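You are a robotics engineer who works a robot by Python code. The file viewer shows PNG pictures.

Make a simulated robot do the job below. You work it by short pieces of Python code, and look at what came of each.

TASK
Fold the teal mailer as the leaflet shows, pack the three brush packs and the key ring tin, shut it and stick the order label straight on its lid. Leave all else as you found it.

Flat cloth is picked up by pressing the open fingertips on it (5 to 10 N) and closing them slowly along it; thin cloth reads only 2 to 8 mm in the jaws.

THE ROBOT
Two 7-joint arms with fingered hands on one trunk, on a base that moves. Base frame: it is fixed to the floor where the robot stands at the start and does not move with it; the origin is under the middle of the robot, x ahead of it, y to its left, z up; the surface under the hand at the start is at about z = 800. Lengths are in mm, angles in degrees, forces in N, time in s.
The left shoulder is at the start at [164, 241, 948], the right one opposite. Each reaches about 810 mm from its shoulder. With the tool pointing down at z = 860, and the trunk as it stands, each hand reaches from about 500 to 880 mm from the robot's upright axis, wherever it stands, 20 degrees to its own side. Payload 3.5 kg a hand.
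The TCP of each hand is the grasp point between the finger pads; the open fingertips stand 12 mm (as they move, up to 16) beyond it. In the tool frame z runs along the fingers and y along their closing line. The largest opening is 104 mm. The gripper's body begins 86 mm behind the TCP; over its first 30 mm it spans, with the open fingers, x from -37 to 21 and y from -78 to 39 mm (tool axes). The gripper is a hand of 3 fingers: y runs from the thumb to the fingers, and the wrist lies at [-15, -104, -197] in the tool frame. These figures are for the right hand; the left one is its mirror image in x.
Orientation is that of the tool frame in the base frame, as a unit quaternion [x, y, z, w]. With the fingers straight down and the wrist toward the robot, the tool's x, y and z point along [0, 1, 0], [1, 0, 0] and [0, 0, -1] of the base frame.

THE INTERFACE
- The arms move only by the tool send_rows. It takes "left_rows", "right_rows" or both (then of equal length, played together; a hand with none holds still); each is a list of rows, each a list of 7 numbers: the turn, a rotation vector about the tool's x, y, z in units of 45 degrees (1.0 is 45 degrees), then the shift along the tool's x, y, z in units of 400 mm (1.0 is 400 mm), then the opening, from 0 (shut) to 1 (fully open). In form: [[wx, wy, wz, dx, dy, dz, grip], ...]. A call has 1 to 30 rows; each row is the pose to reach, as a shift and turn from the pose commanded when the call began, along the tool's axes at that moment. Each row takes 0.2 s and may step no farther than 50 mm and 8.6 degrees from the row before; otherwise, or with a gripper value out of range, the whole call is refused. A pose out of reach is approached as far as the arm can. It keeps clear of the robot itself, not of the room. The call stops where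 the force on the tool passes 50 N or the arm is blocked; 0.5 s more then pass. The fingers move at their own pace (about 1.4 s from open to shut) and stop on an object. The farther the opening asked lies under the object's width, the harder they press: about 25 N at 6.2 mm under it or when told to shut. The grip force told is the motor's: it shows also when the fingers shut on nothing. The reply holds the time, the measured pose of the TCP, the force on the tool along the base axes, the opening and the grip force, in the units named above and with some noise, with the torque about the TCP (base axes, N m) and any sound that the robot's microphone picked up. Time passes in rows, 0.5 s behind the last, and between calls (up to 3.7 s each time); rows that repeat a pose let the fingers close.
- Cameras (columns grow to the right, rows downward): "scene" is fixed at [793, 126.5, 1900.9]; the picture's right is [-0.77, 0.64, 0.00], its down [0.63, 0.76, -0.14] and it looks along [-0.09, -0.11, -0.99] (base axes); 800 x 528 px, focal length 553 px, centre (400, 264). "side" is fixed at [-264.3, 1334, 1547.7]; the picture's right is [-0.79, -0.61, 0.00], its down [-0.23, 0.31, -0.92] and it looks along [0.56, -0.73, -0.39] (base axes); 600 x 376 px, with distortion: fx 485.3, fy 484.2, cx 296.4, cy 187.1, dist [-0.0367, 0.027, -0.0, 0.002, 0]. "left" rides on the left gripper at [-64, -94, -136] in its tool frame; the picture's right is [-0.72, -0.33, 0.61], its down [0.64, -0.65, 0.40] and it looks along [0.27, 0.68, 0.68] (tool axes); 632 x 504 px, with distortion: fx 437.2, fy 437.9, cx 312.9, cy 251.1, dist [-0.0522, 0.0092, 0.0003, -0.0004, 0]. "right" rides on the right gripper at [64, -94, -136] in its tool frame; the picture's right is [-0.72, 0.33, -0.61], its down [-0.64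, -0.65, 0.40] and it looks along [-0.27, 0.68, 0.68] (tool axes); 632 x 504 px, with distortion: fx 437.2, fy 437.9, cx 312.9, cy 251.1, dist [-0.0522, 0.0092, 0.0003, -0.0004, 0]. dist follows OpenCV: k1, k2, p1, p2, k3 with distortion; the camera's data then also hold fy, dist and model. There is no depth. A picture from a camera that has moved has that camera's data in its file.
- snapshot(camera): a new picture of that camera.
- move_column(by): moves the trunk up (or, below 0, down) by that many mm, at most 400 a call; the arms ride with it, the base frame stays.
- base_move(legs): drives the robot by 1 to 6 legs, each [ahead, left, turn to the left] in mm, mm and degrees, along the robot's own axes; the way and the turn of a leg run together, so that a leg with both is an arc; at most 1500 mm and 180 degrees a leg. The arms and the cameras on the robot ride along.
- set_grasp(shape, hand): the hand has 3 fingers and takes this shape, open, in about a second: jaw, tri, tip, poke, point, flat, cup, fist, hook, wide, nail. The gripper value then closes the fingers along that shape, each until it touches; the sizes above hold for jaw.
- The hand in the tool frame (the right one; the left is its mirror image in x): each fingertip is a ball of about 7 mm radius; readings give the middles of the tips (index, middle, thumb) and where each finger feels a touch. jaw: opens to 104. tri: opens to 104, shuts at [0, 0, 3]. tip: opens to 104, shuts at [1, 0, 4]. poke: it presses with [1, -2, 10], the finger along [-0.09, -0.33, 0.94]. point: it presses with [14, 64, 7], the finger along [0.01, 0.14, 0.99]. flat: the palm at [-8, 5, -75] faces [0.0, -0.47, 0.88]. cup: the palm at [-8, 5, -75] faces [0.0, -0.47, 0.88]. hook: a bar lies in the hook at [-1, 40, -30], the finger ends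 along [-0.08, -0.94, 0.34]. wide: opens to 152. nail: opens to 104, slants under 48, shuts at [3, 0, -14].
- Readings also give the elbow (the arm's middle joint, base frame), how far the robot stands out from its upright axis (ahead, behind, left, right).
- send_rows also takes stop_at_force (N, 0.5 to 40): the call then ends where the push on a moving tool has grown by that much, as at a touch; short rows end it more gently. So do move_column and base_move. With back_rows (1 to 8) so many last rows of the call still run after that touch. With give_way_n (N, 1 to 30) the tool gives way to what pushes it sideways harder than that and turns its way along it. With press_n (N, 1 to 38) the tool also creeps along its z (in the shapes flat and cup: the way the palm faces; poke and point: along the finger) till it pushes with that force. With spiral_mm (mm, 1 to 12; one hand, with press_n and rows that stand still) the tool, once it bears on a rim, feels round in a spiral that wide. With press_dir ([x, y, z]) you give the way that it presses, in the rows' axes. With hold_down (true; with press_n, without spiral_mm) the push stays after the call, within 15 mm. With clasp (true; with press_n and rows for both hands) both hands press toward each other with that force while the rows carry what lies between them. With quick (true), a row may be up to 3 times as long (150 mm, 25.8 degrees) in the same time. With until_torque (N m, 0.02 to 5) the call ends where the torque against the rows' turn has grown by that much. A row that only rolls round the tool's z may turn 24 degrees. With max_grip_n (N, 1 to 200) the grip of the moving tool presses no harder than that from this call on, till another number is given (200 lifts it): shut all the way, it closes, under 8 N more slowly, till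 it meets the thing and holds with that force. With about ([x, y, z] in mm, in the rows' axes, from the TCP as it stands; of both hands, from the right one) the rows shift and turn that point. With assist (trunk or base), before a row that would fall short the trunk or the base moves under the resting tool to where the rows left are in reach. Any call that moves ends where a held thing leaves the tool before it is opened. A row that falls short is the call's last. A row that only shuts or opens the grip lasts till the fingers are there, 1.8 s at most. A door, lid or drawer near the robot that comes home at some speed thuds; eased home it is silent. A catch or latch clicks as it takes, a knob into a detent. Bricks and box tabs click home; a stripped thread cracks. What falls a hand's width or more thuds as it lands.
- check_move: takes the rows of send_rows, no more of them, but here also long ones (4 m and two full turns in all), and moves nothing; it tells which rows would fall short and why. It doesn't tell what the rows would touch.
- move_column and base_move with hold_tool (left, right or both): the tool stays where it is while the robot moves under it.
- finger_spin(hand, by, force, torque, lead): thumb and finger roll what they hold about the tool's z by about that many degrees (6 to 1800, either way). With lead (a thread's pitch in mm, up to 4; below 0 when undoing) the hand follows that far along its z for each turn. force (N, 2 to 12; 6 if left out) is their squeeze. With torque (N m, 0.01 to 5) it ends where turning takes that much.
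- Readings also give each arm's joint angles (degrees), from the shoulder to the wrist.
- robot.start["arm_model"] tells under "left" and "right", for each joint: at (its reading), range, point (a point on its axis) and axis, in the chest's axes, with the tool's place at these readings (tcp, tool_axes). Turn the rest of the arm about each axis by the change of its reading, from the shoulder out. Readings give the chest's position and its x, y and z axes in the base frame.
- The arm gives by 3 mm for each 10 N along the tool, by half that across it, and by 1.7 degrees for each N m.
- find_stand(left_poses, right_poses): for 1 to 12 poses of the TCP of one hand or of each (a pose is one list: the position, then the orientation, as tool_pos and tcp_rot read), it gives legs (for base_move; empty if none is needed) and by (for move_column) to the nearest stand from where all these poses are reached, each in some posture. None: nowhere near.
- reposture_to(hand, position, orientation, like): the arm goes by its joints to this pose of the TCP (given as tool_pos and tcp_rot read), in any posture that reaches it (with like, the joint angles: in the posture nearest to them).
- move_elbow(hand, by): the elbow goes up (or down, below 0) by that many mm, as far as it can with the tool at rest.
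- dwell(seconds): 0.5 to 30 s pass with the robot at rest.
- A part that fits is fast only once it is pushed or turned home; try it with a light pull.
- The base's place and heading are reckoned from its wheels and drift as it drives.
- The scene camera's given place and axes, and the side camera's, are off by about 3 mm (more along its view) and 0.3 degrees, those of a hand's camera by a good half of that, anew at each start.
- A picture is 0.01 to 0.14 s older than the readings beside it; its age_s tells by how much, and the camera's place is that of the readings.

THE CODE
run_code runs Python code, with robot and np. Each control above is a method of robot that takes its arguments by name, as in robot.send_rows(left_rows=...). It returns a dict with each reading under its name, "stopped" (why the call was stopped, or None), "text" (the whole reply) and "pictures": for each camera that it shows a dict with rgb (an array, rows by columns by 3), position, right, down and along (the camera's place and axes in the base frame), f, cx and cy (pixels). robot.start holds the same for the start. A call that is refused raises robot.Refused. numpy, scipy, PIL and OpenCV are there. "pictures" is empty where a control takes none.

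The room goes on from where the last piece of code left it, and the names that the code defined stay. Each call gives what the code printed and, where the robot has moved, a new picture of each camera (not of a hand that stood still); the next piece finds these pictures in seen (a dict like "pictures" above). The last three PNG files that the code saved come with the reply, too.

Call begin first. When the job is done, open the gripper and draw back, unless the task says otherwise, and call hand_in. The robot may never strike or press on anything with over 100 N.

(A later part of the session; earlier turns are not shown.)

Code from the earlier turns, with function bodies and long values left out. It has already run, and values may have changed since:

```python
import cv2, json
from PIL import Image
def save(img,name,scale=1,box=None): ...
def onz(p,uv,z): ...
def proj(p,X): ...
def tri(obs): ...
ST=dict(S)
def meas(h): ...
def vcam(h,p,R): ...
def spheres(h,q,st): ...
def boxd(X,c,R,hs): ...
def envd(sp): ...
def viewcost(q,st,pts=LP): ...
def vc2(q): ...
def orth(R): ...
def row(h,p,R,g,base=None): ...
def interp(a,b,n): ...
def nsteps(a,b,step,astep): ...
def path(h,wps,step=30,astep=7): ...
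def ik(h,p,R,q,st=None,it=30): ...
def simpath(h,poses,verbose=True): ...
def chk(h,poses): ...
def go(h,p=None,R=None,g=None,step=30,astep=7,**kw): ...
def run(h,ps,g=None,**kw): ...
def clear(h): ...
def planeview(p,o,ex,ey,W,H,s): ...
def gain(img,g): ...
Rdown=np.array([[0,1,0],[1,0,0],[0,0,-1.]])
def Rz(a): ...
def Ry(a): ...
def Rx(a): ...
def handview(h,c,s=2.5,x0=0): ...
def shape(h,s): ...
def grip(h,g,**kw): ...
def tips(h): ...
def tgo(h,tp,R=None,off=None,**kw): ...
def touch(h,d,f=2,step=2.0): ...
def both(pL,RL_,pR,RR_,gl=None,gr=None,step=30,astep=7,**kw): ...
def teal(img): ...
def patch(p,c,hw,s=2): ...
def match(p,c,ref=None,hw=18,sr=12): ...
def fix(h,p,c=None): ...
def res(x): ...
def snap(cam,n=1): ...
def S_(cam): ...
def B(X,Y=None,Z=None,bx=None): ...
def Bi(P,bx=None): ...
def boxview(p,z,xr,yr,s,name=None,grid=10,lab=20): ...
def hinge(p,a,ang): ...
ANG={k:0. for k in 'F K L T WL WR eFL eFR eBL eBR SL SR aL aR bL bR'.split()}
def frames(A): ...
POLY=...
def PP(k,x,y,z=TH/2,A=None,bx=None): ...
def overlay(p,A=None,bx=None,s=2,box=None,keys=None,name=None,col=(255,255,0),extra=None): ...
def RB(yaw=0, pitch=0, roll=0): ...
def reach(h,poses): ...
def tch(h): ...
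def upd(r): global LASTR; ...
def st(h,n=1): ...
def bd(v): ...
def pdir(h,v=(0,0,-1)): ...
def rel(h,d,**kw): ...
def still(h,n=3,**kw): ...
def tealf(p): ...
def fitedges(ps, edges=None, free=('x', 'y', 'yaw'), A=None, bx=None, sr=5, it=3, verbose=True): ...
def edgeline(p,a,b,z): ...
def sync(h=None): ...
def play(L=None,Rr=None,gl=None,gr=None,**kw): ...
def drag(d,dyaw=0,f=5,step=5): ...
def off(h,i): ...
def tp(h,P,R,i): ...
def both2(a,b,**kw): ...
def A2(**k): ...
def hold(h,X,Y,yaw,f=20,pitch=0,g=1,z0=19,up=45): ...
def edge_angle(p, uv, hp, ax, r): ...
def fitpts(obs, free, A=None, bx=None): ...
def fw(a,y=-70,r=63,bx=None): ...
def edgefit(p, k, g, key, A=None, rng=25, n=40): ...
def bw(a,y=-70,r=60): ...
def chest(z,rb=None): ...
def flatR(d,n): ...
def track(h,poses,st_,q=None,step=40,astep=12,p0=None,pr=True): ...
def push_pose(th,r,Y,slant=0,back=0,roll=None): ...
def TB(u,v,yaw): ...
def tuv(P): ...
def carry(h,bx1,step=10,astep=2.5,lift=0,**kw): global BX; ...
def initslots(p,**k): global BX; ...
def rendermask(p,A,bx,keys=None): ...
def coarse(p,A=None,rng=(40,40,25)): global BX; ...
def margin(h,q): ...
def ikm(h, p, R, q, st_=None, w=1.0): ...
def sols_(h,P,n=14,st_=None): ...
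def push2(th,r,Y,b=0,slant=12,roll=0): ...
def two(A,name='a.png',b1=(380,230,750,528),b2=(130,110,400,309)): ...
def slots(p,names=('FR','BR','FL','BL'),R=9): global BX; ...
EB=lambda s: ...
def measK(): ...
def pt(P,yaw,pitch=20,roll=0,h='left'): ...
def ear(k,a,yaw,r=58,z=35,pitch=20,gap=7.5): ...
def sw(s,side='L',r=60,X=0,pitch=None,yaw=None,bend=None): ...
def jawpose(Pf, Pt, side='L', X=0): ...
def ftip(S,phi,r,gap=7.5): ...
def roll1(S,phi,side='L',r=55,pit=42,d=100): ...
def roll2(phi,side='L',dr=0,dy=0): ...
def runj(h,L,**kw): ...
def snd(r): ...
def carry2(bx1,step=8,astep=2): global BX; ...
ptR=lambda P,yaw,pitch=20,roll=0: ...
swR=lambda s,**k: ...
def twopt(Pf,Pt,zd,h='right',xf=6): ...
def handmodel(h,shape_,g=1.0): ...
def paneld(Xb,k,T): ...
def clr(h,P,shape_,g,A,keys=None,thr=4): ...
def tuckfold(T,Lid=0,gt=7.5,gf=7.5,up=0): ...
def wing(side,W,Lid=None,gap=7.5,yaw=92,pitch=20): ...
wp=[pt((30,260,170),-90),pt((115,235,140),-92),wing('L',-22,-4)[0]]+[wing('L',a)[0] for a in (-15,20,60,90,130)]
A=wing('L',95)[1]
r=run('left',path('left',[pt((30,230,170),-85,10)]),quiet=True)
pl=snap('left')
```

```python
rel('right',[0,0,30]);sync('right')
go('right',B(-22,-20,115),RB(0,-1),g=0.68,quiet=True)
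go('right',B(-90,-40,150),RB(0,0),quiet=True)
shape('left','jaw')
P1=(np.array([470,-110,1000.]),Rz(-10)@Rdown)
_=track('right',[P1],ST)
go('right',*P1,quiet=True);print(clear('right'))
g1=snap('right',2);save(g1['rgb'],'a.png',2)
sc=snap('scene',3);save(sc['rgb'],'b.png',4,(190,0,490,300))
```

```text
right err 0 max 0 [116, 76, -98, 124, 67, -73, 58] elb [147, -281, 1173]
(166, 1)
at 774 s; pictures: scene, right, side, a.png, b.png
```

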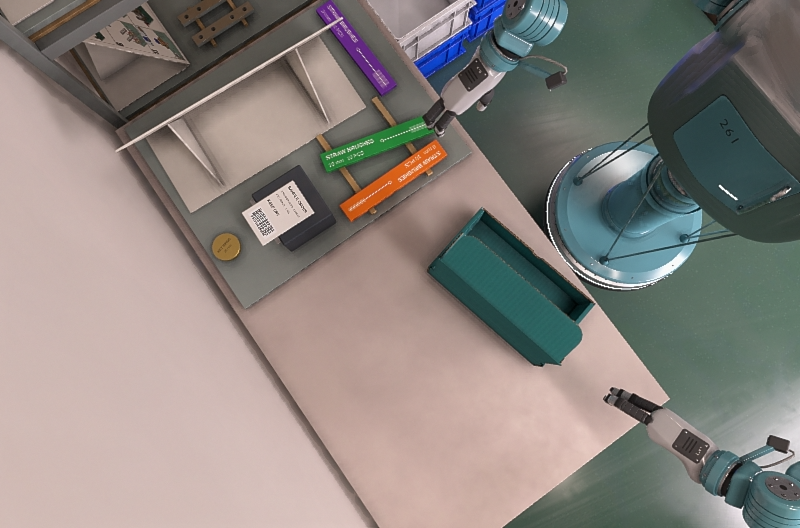

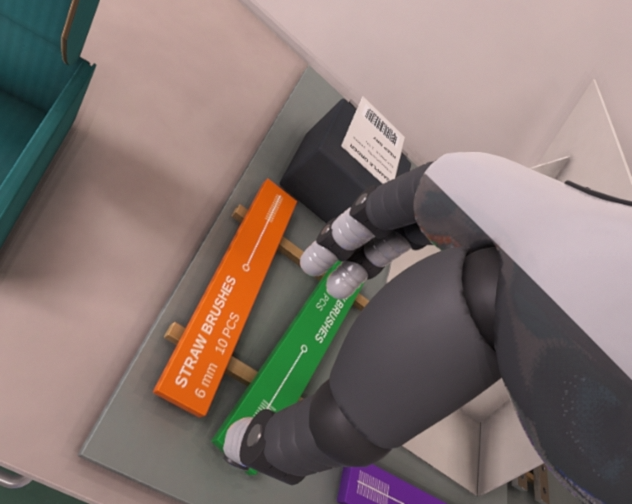

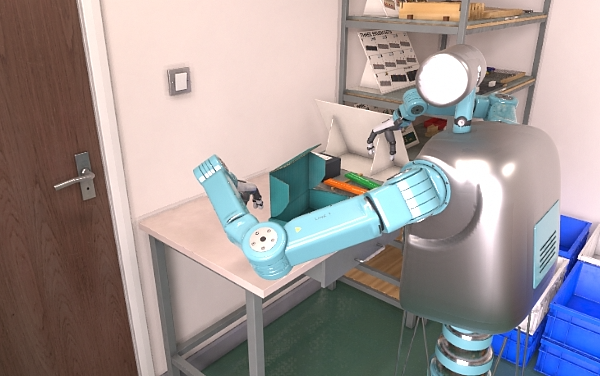

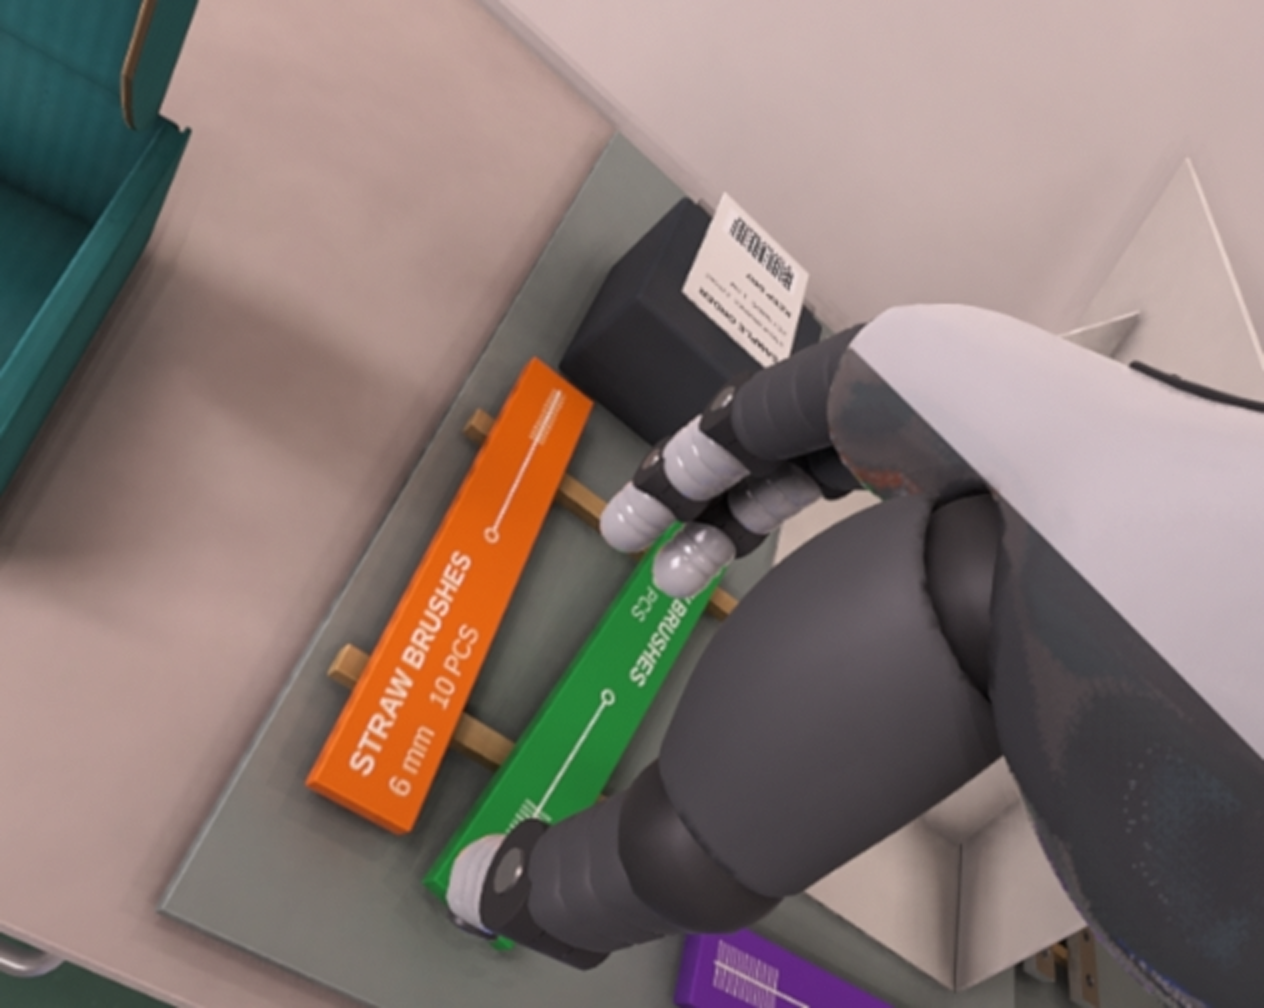

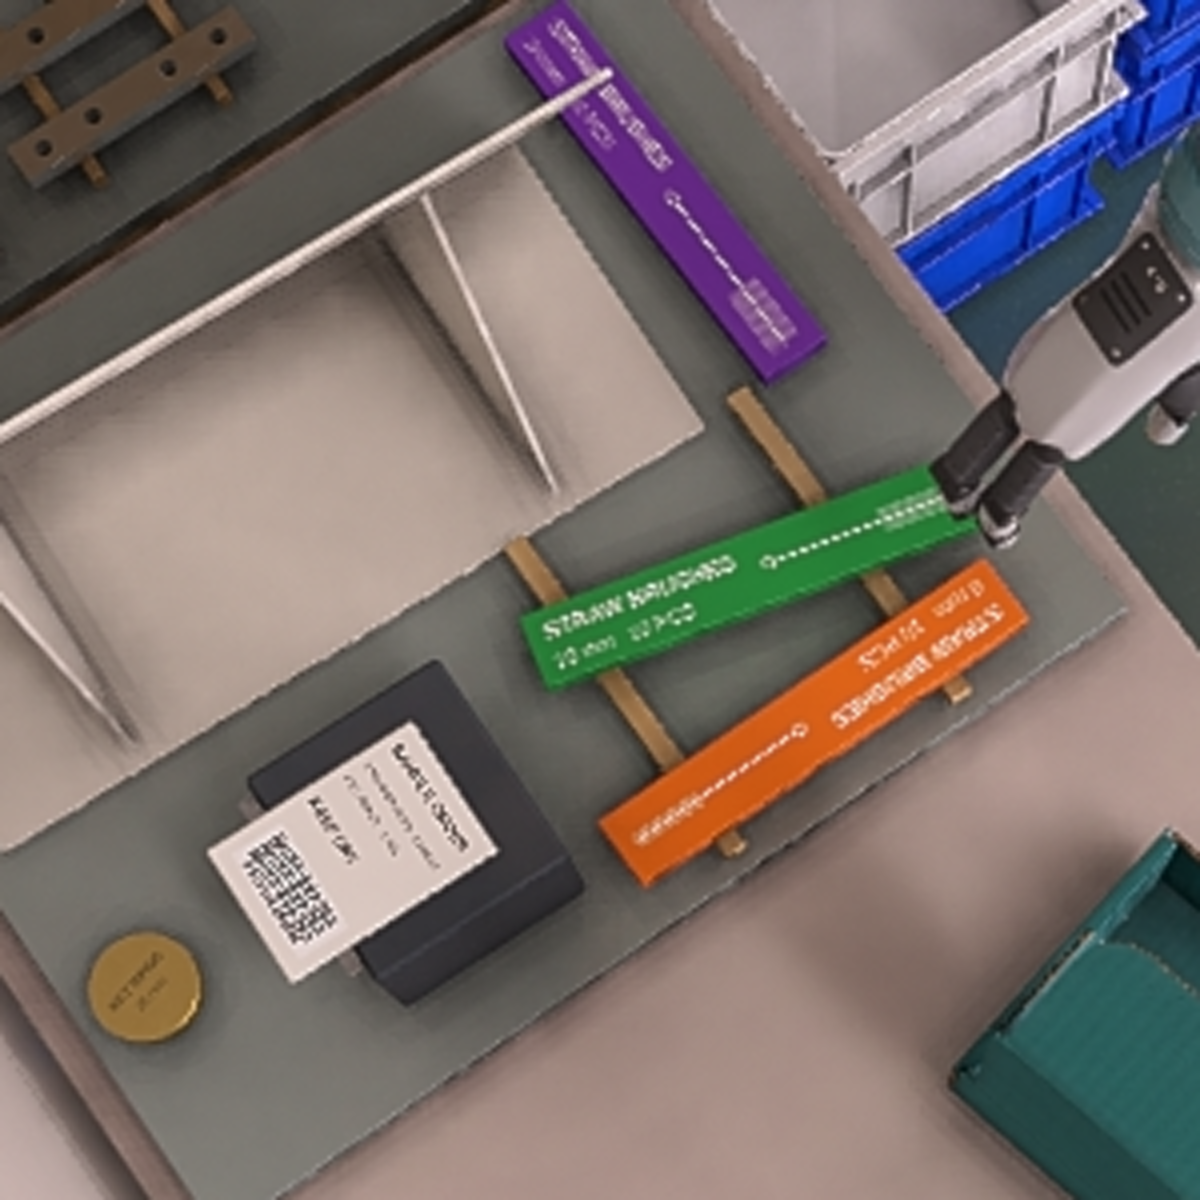

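```python
def Z(uv,s,o=(0,0)): return (np.array(uv,float)+0.5)/s-0.5+np.array(o)
for a,b in [((1030,620),(308,780)),((985,558),(408,828)),((600,822),(593,403)),((645,885),(536,357)),((497,850),(684,287)),((293,983),(724,193)),((208,850),(808,272))]:
    print(tri([(sc,Z(a,4,(190,0))),(g1,Z(b,2))]))
P2=(np.array([400,-300,1000.]),Rz(-45)@Ry(15)@Rdown)
_=track('right',[P2],ST)
print(chk('right',path('right',[P2])))
q=_[0];print(envd(spheres('right',q,ST)[0]).round())
```

```text
(array([ 479.7, -108.4,  830.5]), [array([0.2, 0.3]), array([1. , 0.4])])
(array([ 477.3, -147.3,  834. ]), [array([0.1, 0.3]), array([0.8, 0.5])])
(array([ 713.5, -165.4,  831.4]), [array([-0., -0.]), array([-0., -0.])])
(array([ 716.3, -126.3,  831.7]), [array([-0.1, -0.2]), array([-0.4, -0.2])])
(array([ 764. , -169.1,  889.6]), [array([0.2, 0.3]), array([0.5, 0.3])])
(array([ 877.3, -181.5,  885.4]), [array([0. , 0.1]), array([0.1, 0.1])])
(array([ 869.6, -256.1,  887.7]), [array([0.3, 0.6]), array([0.8, 0.5])])
right err 0 max 0 [116, 88, -94, 101, 75, -89, 53] elb [81, -292, 1160]
every row is in reach
right fingertips at the last pose, as now bent (base frame): [[432.0, -324.0, 985.0], [420.0, -336.0, 985.0], [369.0, -270.0, 1008.0]]
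[ 78.  86. 175.  54.  61. 153. 125.  93. 135. 146. 173. 427. 421. 414. 339. 339. 314. 289. 266. 276. 250. 215. 171. 171. 157. 144. 131.]
at 776 s; pictures: scene, side
```

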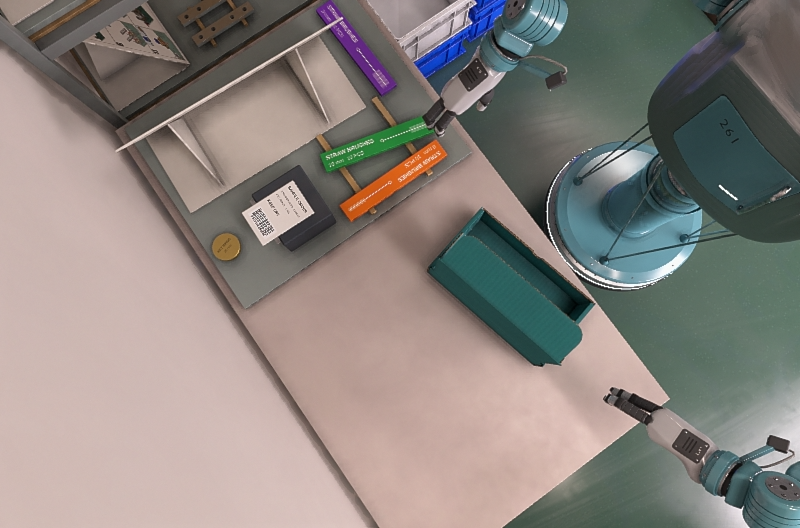

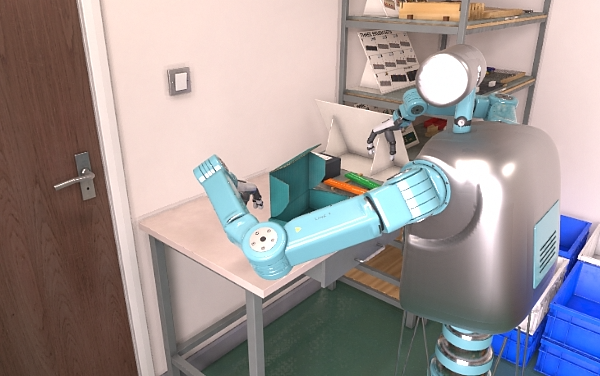

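```python
go('right',*P2,quiet=True);print(clear('right'))
g2=snap('right',2);save(g2['rgb'],'a.png',2)
P3=(np.array([440,-240,990.]),Rz(-25)@Ry(0)@Rdown)
q=track('right',[P3],ST)[0];print(envd(spheres('right',q,ST)[0]).min())
go('right',*P3,quiet=True);print(clear('right'))
g3=snap('right',2);save(g3['rgb'],'b.png',2)
```

```text
(55, 3)
right err 0 max 0 [109, 90, -92, 117, 65, -72, 51] elb [74, -293, 1155]
60.49052721931726
(62, 3)
at 783 s; pictures: scene, right, side, a.png, b.png
```

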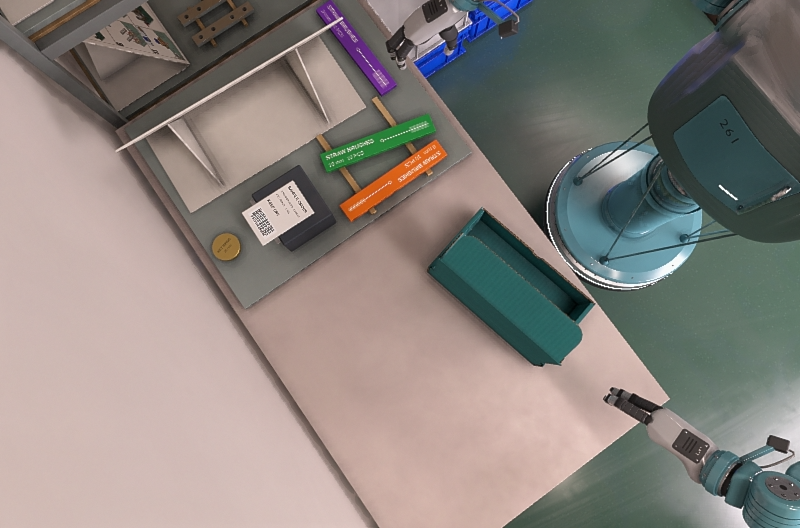

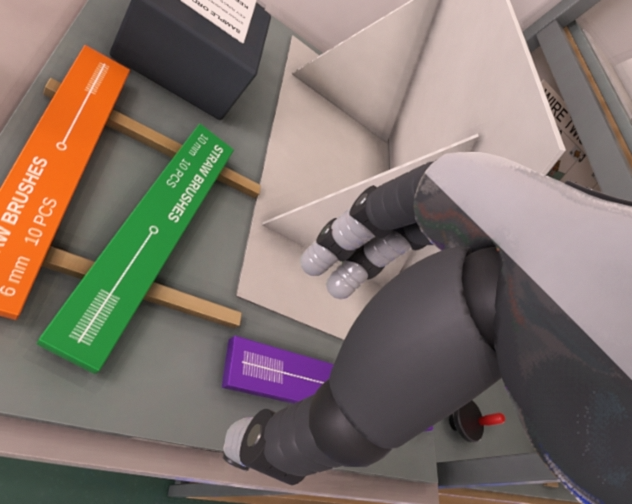

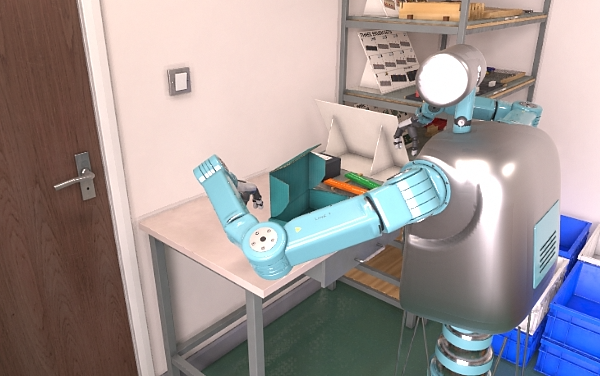

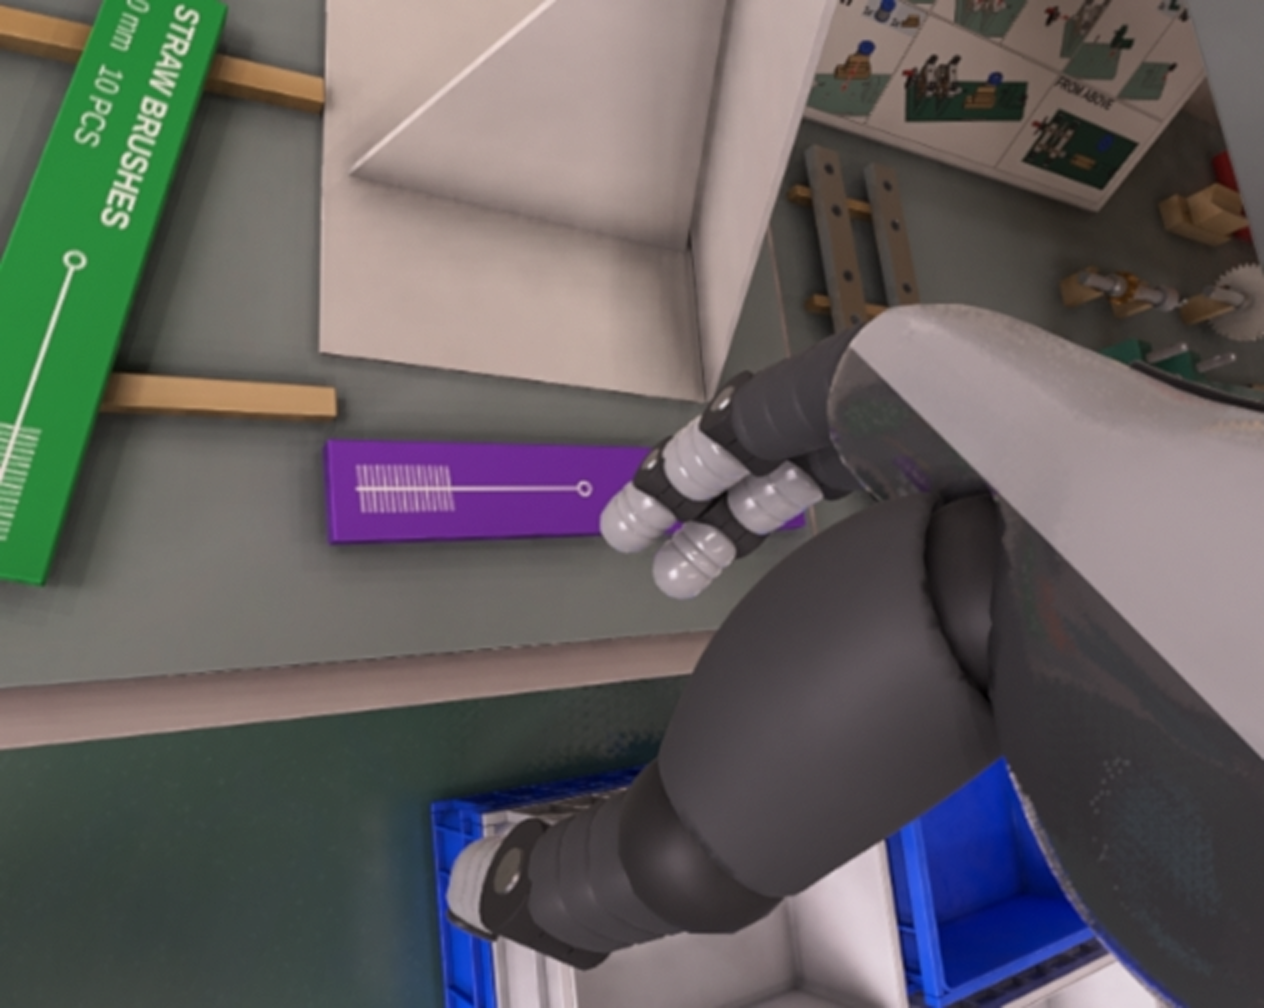

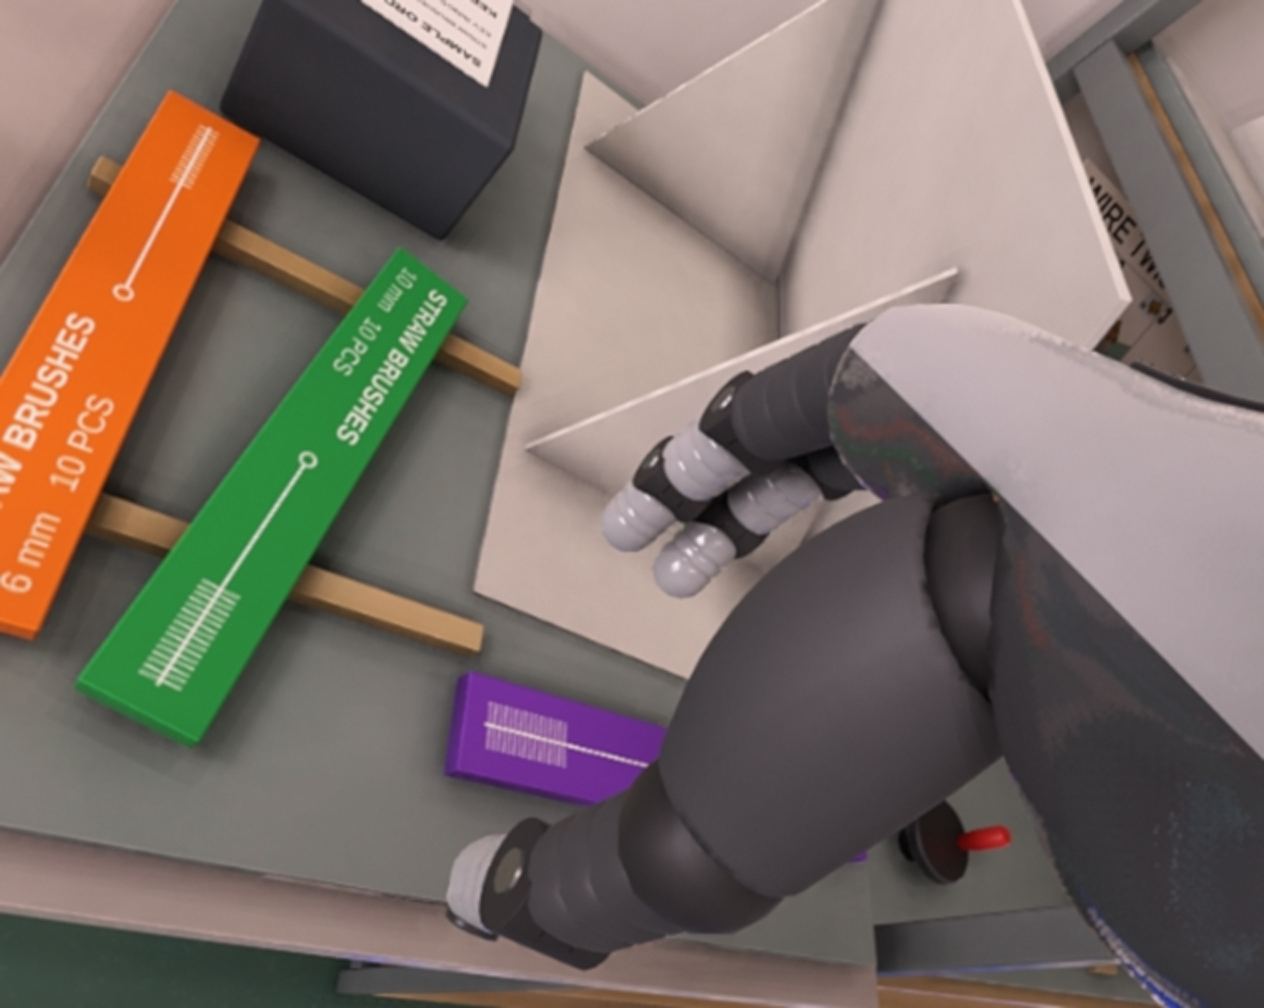

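```python
S4=lambda uv:(sc,Z(uv,4,(190,0)))
G=lambda p,uv:(p,Z(uv,2))
def T_(n,*o):
    X,r=tri(list(o));print(n,X.round(1),[x.tolist() for x in r]);return X
T_('g ring',G(g3,(307,460)),G(g2,(74,260)),G(g1,(608,697)),S4((768,562)))
T_('g FL',G(g3,(402,249)),S4((550,688)));T_('g FR',G(g3,(466,299)),S4((522,617)))
T_('g NL',G(g3,(78,684)),G(g1,(425,882)));T_('g NR',G(g3,(194,741)),G(g2,(43,583)))
T_('o ring',G(g3,(123,292)),G(g1,(491,535)),S4((800,730)))
T_('o FL',G(g3,(170,91)),G(g1,(536,357)),S4((645,885)));T_('o FR',G(g3,(260,141)),G(g1,(593,403)),S4((600,822)))
T_('p ring',G(g2,(584,488)),S4((674,200)))
T_('p FL',G(g2,(330,440)),G(g3,(472,674)),S4((768,378)));T_('p NL',G(g2,(337,541)),G(g3,(457,775)),S4((826,343)))
T_('p NR',G(g2,(805,525)),G(g3,(866,859)))
for uv in [(505,37),(560,0)]: print(onz(sc,Z(uv,4,(190,0)),817))
T_('stand corner',G(g2,(320,351)),G(g3,(474,592)),S4((705,428)))
T_('rail end',G(g2,(335,417)),G(g3,(481,651)),S4((748,387)))
T_('stand top',G(g3,(1128,298)),S4((610,72)))
T_('disp NR top',G(g3,(510,148)),S4((435,660)))
T_('label NR',G(g3,(488,85)),S4((412,720)))
T_('disp NL bot',G(g3,(220,103)),G(g1,(560,366)),S4((584,885)))
T_('disp NR bot',G(g3,(441,238)),G(g3,(441,238)),S4((435,660)))
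print(onz(g3,Z((441,238),2),804))
print(onz(sc,Z((146,986),4,(190,0)),825))
```

```text
g ring [ 563.4 -214.9  834.1] [[1.8, 0.4], [0.2, 0.8], [0.2, -0.8], [0.5, 0.5]]
g FL [ 689.9 -235.3  833.2] [[-0.3, -0.1], [-0.1, -0.1]]
g FR [ 677.9 -271.7  834. ] [[1.2, 0.3], [0.3, 0.5]]
g NL [ 465.  -162.   828.3] [[-0.5, 1.2], [0.6, -1.0]]
g NR [ 455.6 -199.6  823.3] [[0.1, 0.6], [-0.3, -0.6]]
o ring [ 606.2 -137.5  832.9] [[1.1, 1.0], [0.1, -0.8], [0.3, 0.1]]
o FL [ 716.1 -125.7  832.1] [[1.0, 0.5], [-0.6, -0.6], [0.1, -0.1]]
o FR [ 713.4 -164.8  832. ] [[0.7, 0.6], [-0.1, -0.5], [0.2, 0.1]]
p ring [ 474.5 -403.8  826.4] [[0.0, -0.0], [0.0, 0.0]]
p FL [ 498.9 -296.2  825.6] [[-0.5, 1.0], [0.7, -0.5], [-0.1, 0.1]]
p NL [ 460.9 -296.3  817.8] [[-0.6, 1.1], [-0.7, -0.9], [-0.4, -0.4]]
p NR [ 448.2 -533.4  822.1] [[0.1, 0.2], [-0.1, -0.2]]
[ 482.8 -538.9  817. ]
[ 446.7 -537.   817. ]
stand corner [ 538.9 -299.1  815.8] [[-0.1, 0.8], [0.8, -0.4], [0.1, 0.3]]
rail end [ 509.4 -299.8  824. ] [[-0.3, 0.0], [0.1, 0.1], [-0.1, -0.0]]
stand top [ 534.9 -339.4 1078.4] [[1.3, 0.6], [-0.0, 0.5]]
disp NR top [ 729.1 -262.   884.9] [[1.6, 0.5], [0.5, 0.7]]
label NR [ 756.  -244.3  889.8] [[1.1, 0.3], [0.3, 0.4]]
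disp NL bot [ 738.6 -146.3  818.1] [[1.8, 2.1], [1.0, -1.1], [0.9, 0.7]]
disp NR bot [ 725.3 -268.1  821.7] [[9.0, 1.9], [9.0, 1.9], [5.8, 7.4]]
[ 741.3 -265.   804. ]
[ 939.6 -245.2  825. ]
at 783 s; pictures: none, as the robot has not moved
```

```python
print(POLY['WL']);print(POLY['T'])
am=robot.start['arm_model']['right'];print([j['range'] for j in am['joints']] if 'joints' in am else am)
print(ST['chest position'],[ (k,ST[k]) for k in ST if 'stand' in k])
OR=np.array([596.5,-136.8]);GRN=np.array([570.5,-217.]);PU=np.array([473.5,-415.5])
for nm,c,yaws,z in(('or',OR,(85.7,-94.3),826),('gr',GRN,(72,-108),826),('pu',PU,(-3,),821)):
    for yw in yaws:
        R=Rz(yw)@Rdown
        ps=[(np.array([500,-150,990.]),Rz(yw/2)@Rdown),(np.r_[c,930],R),(np.r_[c,z],R)]
        print(nm,yw);qs=track('right',ps,ST);print([envd(spheres('right',q,ST)[0])[3:].min().round() for q in qs])
```

```text
[(152, 125.5), (155, 140), (165, 155), (185, 172), (214, 190.5), (269, 190.5), (291, 128), (291, 125.5)]
[(297, -122.5), (343, -122.5), (358.5, -116), (365, -100), (365, 100), (358.5, 116), (343, 122.5), (297, 122.5)]
{'at': [137.36, 52.5, -55.14, 115.56, 92.87, -115.16, 61.16], 'range': [[-66.0, 170.0], [-23.0, 147.0], [-147.0, 147.0], [2.0, 144.0], [-164.0, 164.0], [-115.0, 115.0], [-172.0, 172.0]], 'point': [[20.0, -173.5, 0.0], [20.0, -240.5, 0.0], [57.3, -312.3, 40.5], [145.0, -465.4, 159.9], [141.7, -409.2, 234.7], [111.5, -259.1, 346.0], [159.6, -259.1, 319.3]], 'axis': [[0.0, -1.0, 0.0], [0.7356, 0.0, -0.6774], [0.4124, -0.7934, 0.4478], [-0.9108, -0.3479, 0.2223], [-0.1594, 0.793, 0.588], [0.426, -0.4821, 0.7656], [0.8738, 0.0, -0.4862]], 'slides': [False, False, False, False, False, False, False], 'tcp': [286.9, -244.0, 208.0], 'tool_axes': [[-0.0002, 1.0, -0.0003], [0.9142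, 0.0003, 0.4053], [0.4053, -0.0002, -0.9142]]}
[61.1, 250.9, 1154.5] [('stands out', [587.0, 240.0, 534.0, 604.0])]
or 85.7
right err 0 max 0 [103, 73, -88, 93, 109, -63, -31] elb [159, -278, 1159]
right err 9 max 9 [96, 27, -76, 12, 113, -96, -103] elb [338, -119, 1139]
right err 17 max 17 [86, 26, -77, 11, 116, -86, -109] elb [333, -116, 1087]
[np.float64(93.0), np.float64(48.0), np.float64(40.0)]
or -94.3
right err 0 max 0 [107, 64, -91, 113, 58, -94, 90] elb [201, -260, 1169]
right err 0 max 0 [96, 30, -86, 62, 54, -108, 117] elb [330, -136, 1132]
right err 0 max 0 [86, 27, -89, 55, 51, -97, 120] elb [330, -119, 1083]
[np.float64(116.0), np.float64(86.0), np.float64(39.0)]
gr 72
right err 0 max 0 [104, 75, -88, 96, 104, -61, -21] elb [152, -280, 1160]
right err 5 max 5 [96, 36, -81, 12, 119, -94, -99] elb [315, -161, 1139]
right err 14 max 14 [85, 35, -81, 11, 124, -83, -106] elb [310, -156, 1087]
[np.float64(101.0), np.float64(-23.0), np.float64(-12.0)]
gr -108
right err 0 max 0 [107, 62, -91, 112, 58, -98, 96] elb [212, -254, 1170]
right err 0 max 0 [98, 36, -92, 56, 59, -107, 120] elb [313, -163, 1143]
right err 0 max 0 [88, 32, -94, 48, 58, -96, 123] elb [319, -144, 1093]
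[np.float64(111.0), np.float64(39.0), np.float64(-12.0)]
pu -3
right err 0 max 0 [106, 76, -91, 111, 72, -64, 37] elb [144, -283, 1162]
right err 0 max 0 [97, 80, -92, 60, 108, -52, -27] elb [126, -287, 1146]
right err 0 max 0 [80, 74, -93, 52, 124, -37, -40] elb [149, -279, 1112]
[np.float64(134.0), np.float64(-4.0), np.float64(-58.0)]
at 783 s; pictures: none, as the robot has not moved
```

```python
def packpts(c,yaw,z,L=238,W=38.5):
    R=Rz(yaw);return np.array([np.r_[c[:2],z]+R@[a*L/2,b*W/2,0] for a,b in((1,1),(1,-1),(-1,-1),(-1,1))])
def drawpoly(p,polys,name=None,s=2,col=(255,255,0),im=None):
    im=cv2.resize(p['rgb'],None,fx=s,fy=s,interpolation=cv2.INTER_CUBIC) if im is None else im
    for P in polys:
        P=np.vstack([P,P[:1]]);P=np.vstack([np.linspace(a,b,10) for a,b in zip(P[:-1],P[1:])]);uv=(proj(p,P)+0.5)*s-0.5
        for a,b in zip(uv[:-1],uv[1:]):
            if min(*a,*b)>-2000: cv2.line(im,tuple((a*16).astype(int).tolist()),tuple((b*16).astype(int).tolist()),col,1,cv2.LINE_AA,4)
    if name: Image.fromarray(im).save(name)
    return im
RO=Rz(-94.3)@Rdown
run('right',path('right',[(np.array([480,-160,980.]),Rz(-50)@Rdown),(np.r_[OR,900],RO)]),0.56,quiet=True)
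go('right',np.r_[OR,865],RO,quiet=True)
print(meas('right')[0],ST['right_joint angles'],ST['right_gripper_width'],tips('right').round(1))
p=snap('right',2);drawpoly(p,[packpts(OR,-4.3,832),packpts(GRN,-17.8,832)],'a.png');two(ANG,'b.png',b1=(250,60,620,358))
```

```text
[ 595.8 -136.3  865.8] [94.0, 28.7, -97.7, 59.0, 59.5, -98.2, 121.9] 57.9 [[ 598.7 -172.4  861.3]
 [ 582.2 -171.1  861.6]
 [ 598.5  -98.5  862.5]]
at 790 s; pictures: scene, right, side, a.png, b.png
```

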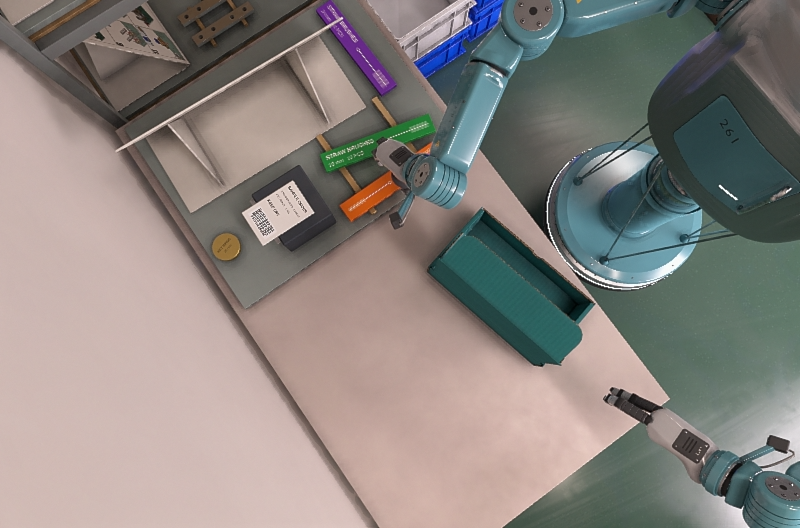

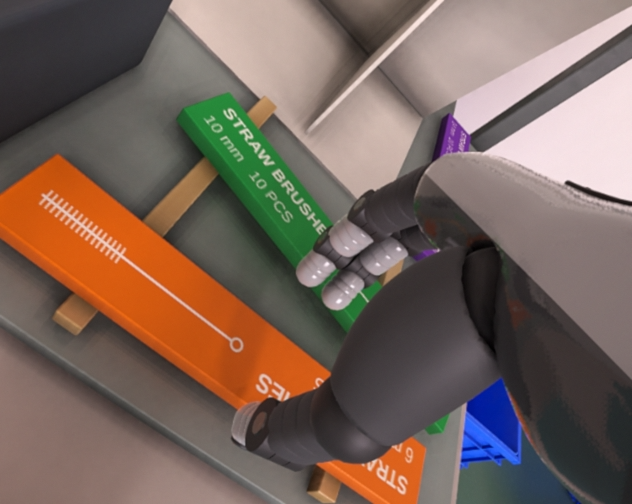

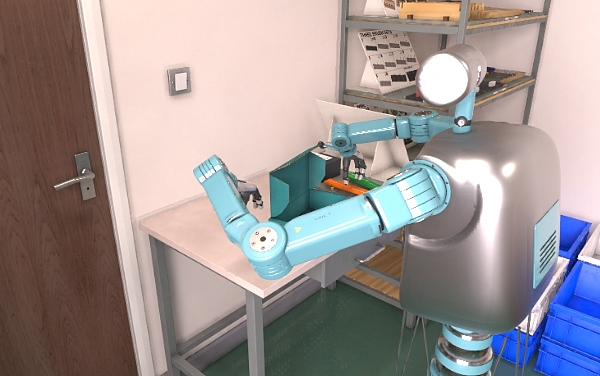

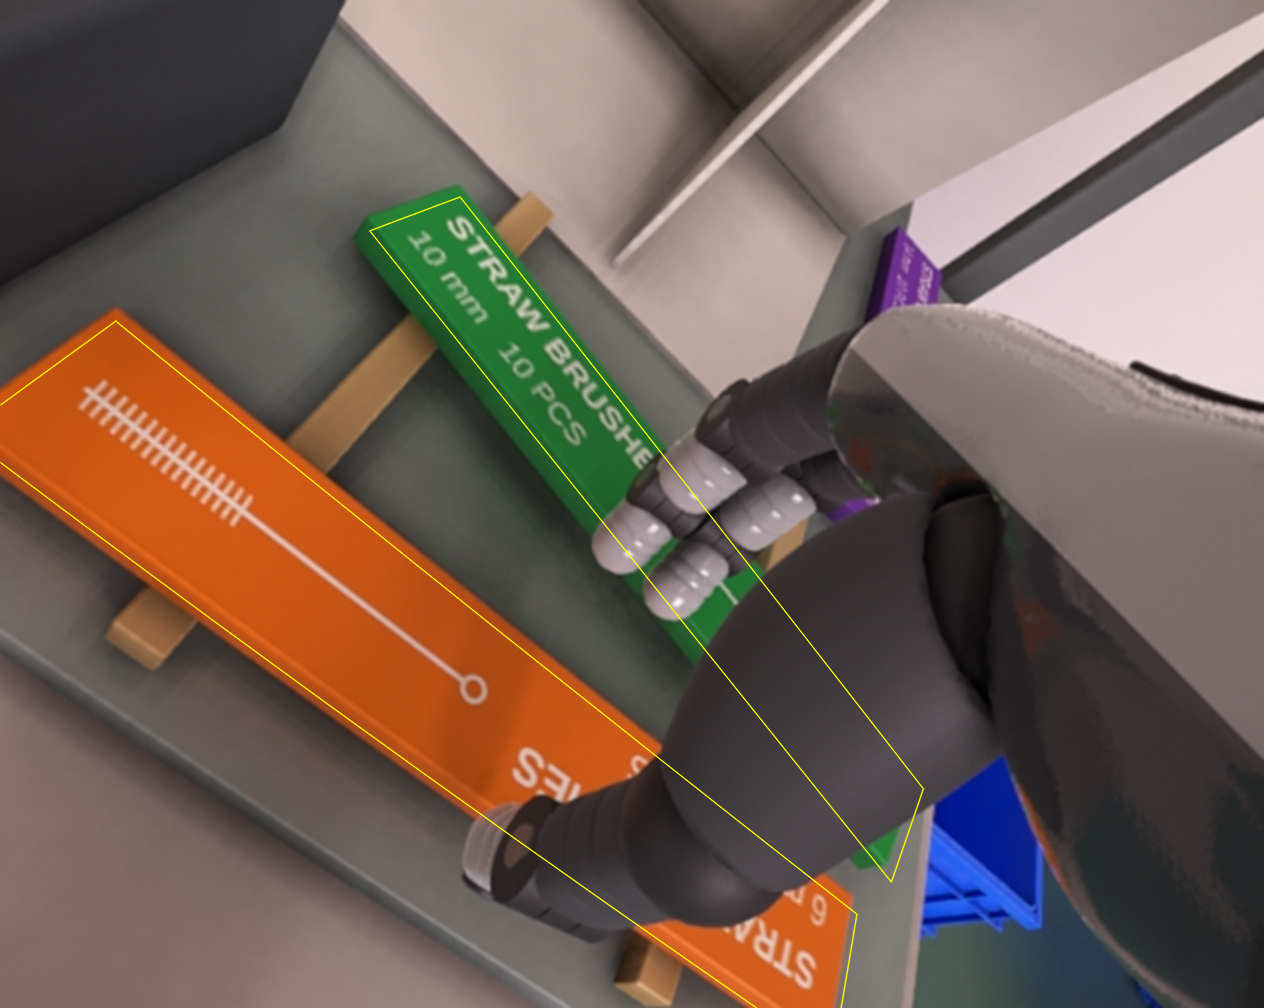

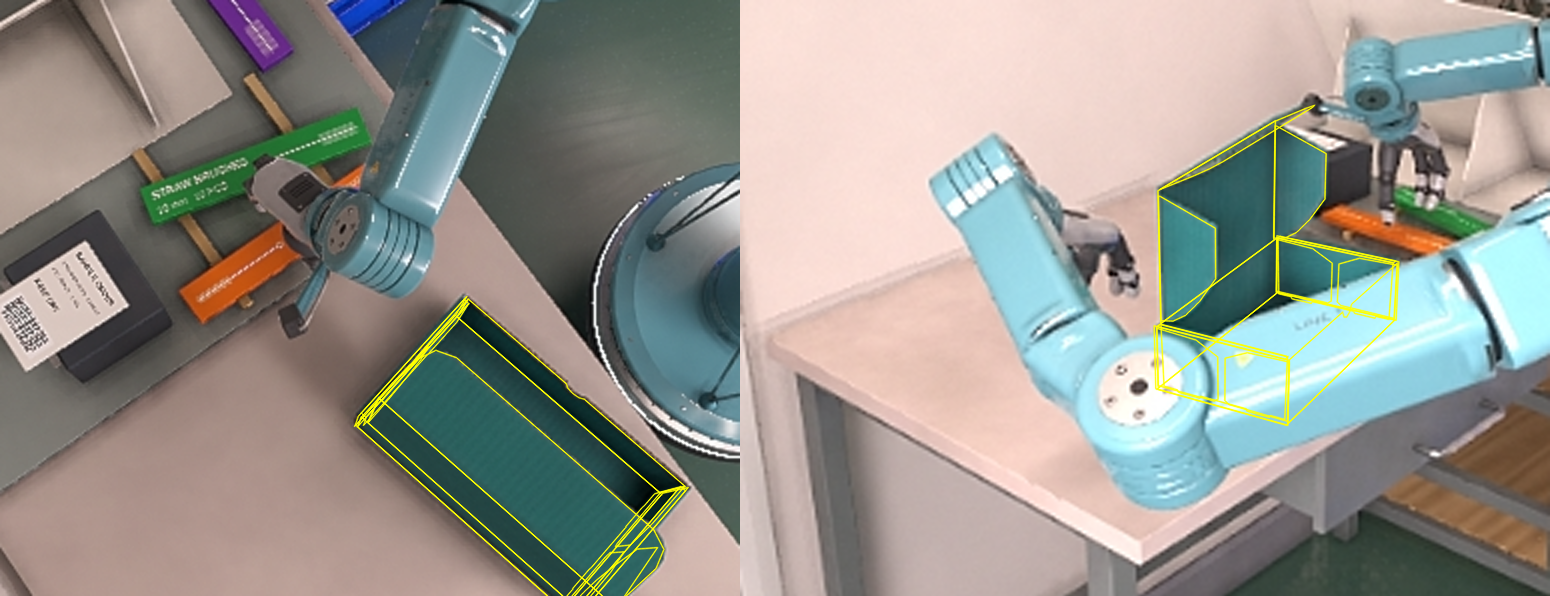

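```python
g4=p
T_('o ring',G(g3,(123,292)),G(g1,(491,535)),G(g4,(473,689)))
T_('o FR',G(g3,(260,141)),G(g1,(593,403)),G(g4,(116,307)))
T_('o NR',G(g3,(36,634)),G(g1,(408,828)),G(g4,(852,901)))
T_('g FL',G(g3,(402,249)),G(g4,(367,216)));T_('g FR',G(g3,(466,299)),G(g4,(459,185)))
T_('p RF',G(g4,(899,228)),S4((505,37)))
for n,uv in (('FR top',(116,307)),('NR',(852,901))): print(onz(g4,Z(uv,2),835))
# thickness from green far-left corner, rail end
Xg=onz(g4,Z((367,216),2),835);print(Xg,[ (proj(g4,Xg-[0,0,t])*2+0.5).round() for t in (0,8,10,12)])
Xr=onz(g4,Z((113,622),2),825);print(Xr,[ (proj(g4,Xr-[0,0,t])*2+0.5).round() for t in (0,8,10,12)])
```

```text
o ring [ 607.5 -138.4  831.9] [[2.7, 1.0], [0.9, -1.0], [-0.8, 5.3]]
o FR [ 714.3 -165.5  832.1] [[1.7, 0.2], [0.6, -0.8], [-0.6, 5.1]]
o NR [ 478.  -148.2  831.3] [[2.6, -0.8], [0.6, 0.5], [-0.3, 3.3]]
g FL [ 691.9 -236.7  832.6] [[1.0, -0.6], [-0.3, 2.1]]
g FR [ 679.4 -271.7  833.7] [[1.1, -0.7], [-0.4, 2.2]]
p RF [ 484.8 -536.8  820.9] [[0.5, 0.7], [-0.4, 0.2]]
[ 714.8 -165.7  835. ]
[ 482.2 -147.9  835. ]
[ 692.2 -235.5  835. ] [array([367., 216.]), array([355., 234.]), array([352., 239.]), array([349., 243.])]
[ 676.5 -114.7  825. ] [array([113., 622.]), array([105., 634.]), array([103., 637.]), array([101., 640.])]
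at 790 s; pictures: none, as the robot has not moved
```

```python
grip('right',0.1)
go('right',np.r_[OR,851],RO,quiet=True)
r=run('right',[(np.r_[OR,851-0.8*i],RO) for i in range(1,16)],stop_at_force=1.5,quiet=True)
print(r['stopped'],meas('right')[0],tips('right').round(1),ST['right_wrist_force'],tch('right'))
```

```text
stopped in row 12 (right hand): the force on the tool changed by as much as was asked; the commanded pose now lies on the row's line, as far along as the tool got [ 596.  -136.   845.7] [[ 600.8 -147.9  841.5]
 [ 585.1 -147.4  841.8]
 [ 596.7 -122.7  842.8]] [-0.7, -0.2, 0.5] [None, None, [3.7, -15.9, 12.2]]
at 797 s; pictures: scene, right, side
```

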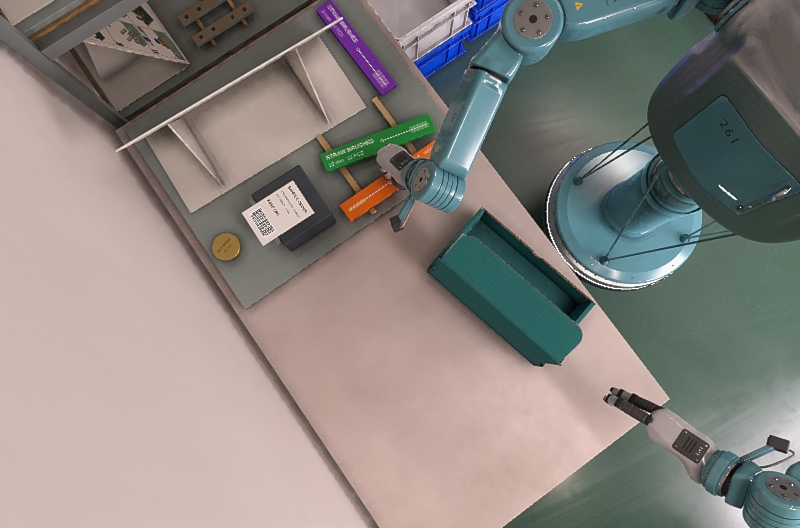

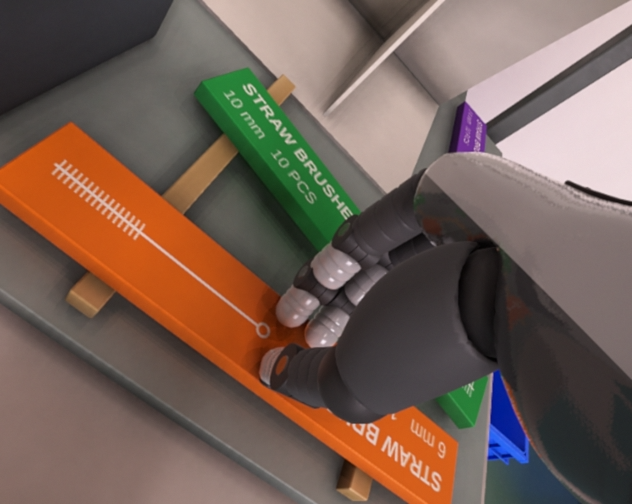

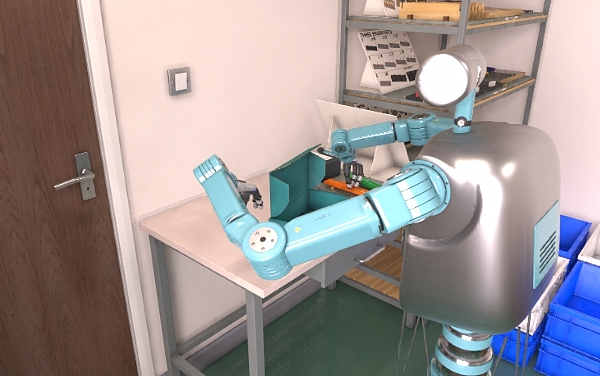

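```python
go('right',np.r_[OR,853],RO,quiet=True);grip('right',0.54)
OR=np.array([597,-137.0])
go('right',np.r_[OR,834],RO,step=6,stop_at_force=4,quiet=True);print(meas('right')[0],tips('right').round(1))
r=grip('right',0.25,max_grip_n=8);still('right',3)
print(ST['right_gripper_width'],{k:ST[k] for k in ST if 'grip' in k and 'right' in k},tch('right'),ST['right_wrist_force'])
go('right',np.r_[OR,860],RO,step=6,quiet=True)
print(ST['right_gripper_width'],tch('right'),ST['right_wrist_force'],tips('right').round(1))
p=snap('right',2);save(p['rgb'],'a.png',2)
```

```text
[ 597.3 -137.3  833.2] [[ 600.  -172.9  828.9]
 [ 583.2 -171.8  828.9]
 [ 600.5 -100.4  830.5]]
35.4 {'right_gripper_width': 35.4} [[6.1, 19.2, 3.9], [-11.5, 19.0, 4.5], [0.1, -19.5, 2.9]] [-0.6, -0.7, -0.3]
35.3 [[6.7, 19.7, 3.5], [-11.2, 19.3, 3.7], [0.5, -19.9, 3.2]] [0.6, 0.2, -0.2] [[ 600.7 -162.1  855.2]
 [ 583.6 -161.5  855.2]
 [ 598.5 -111.8  856.1]]
at 806 s; pictures: scene, right, side, a.png
```

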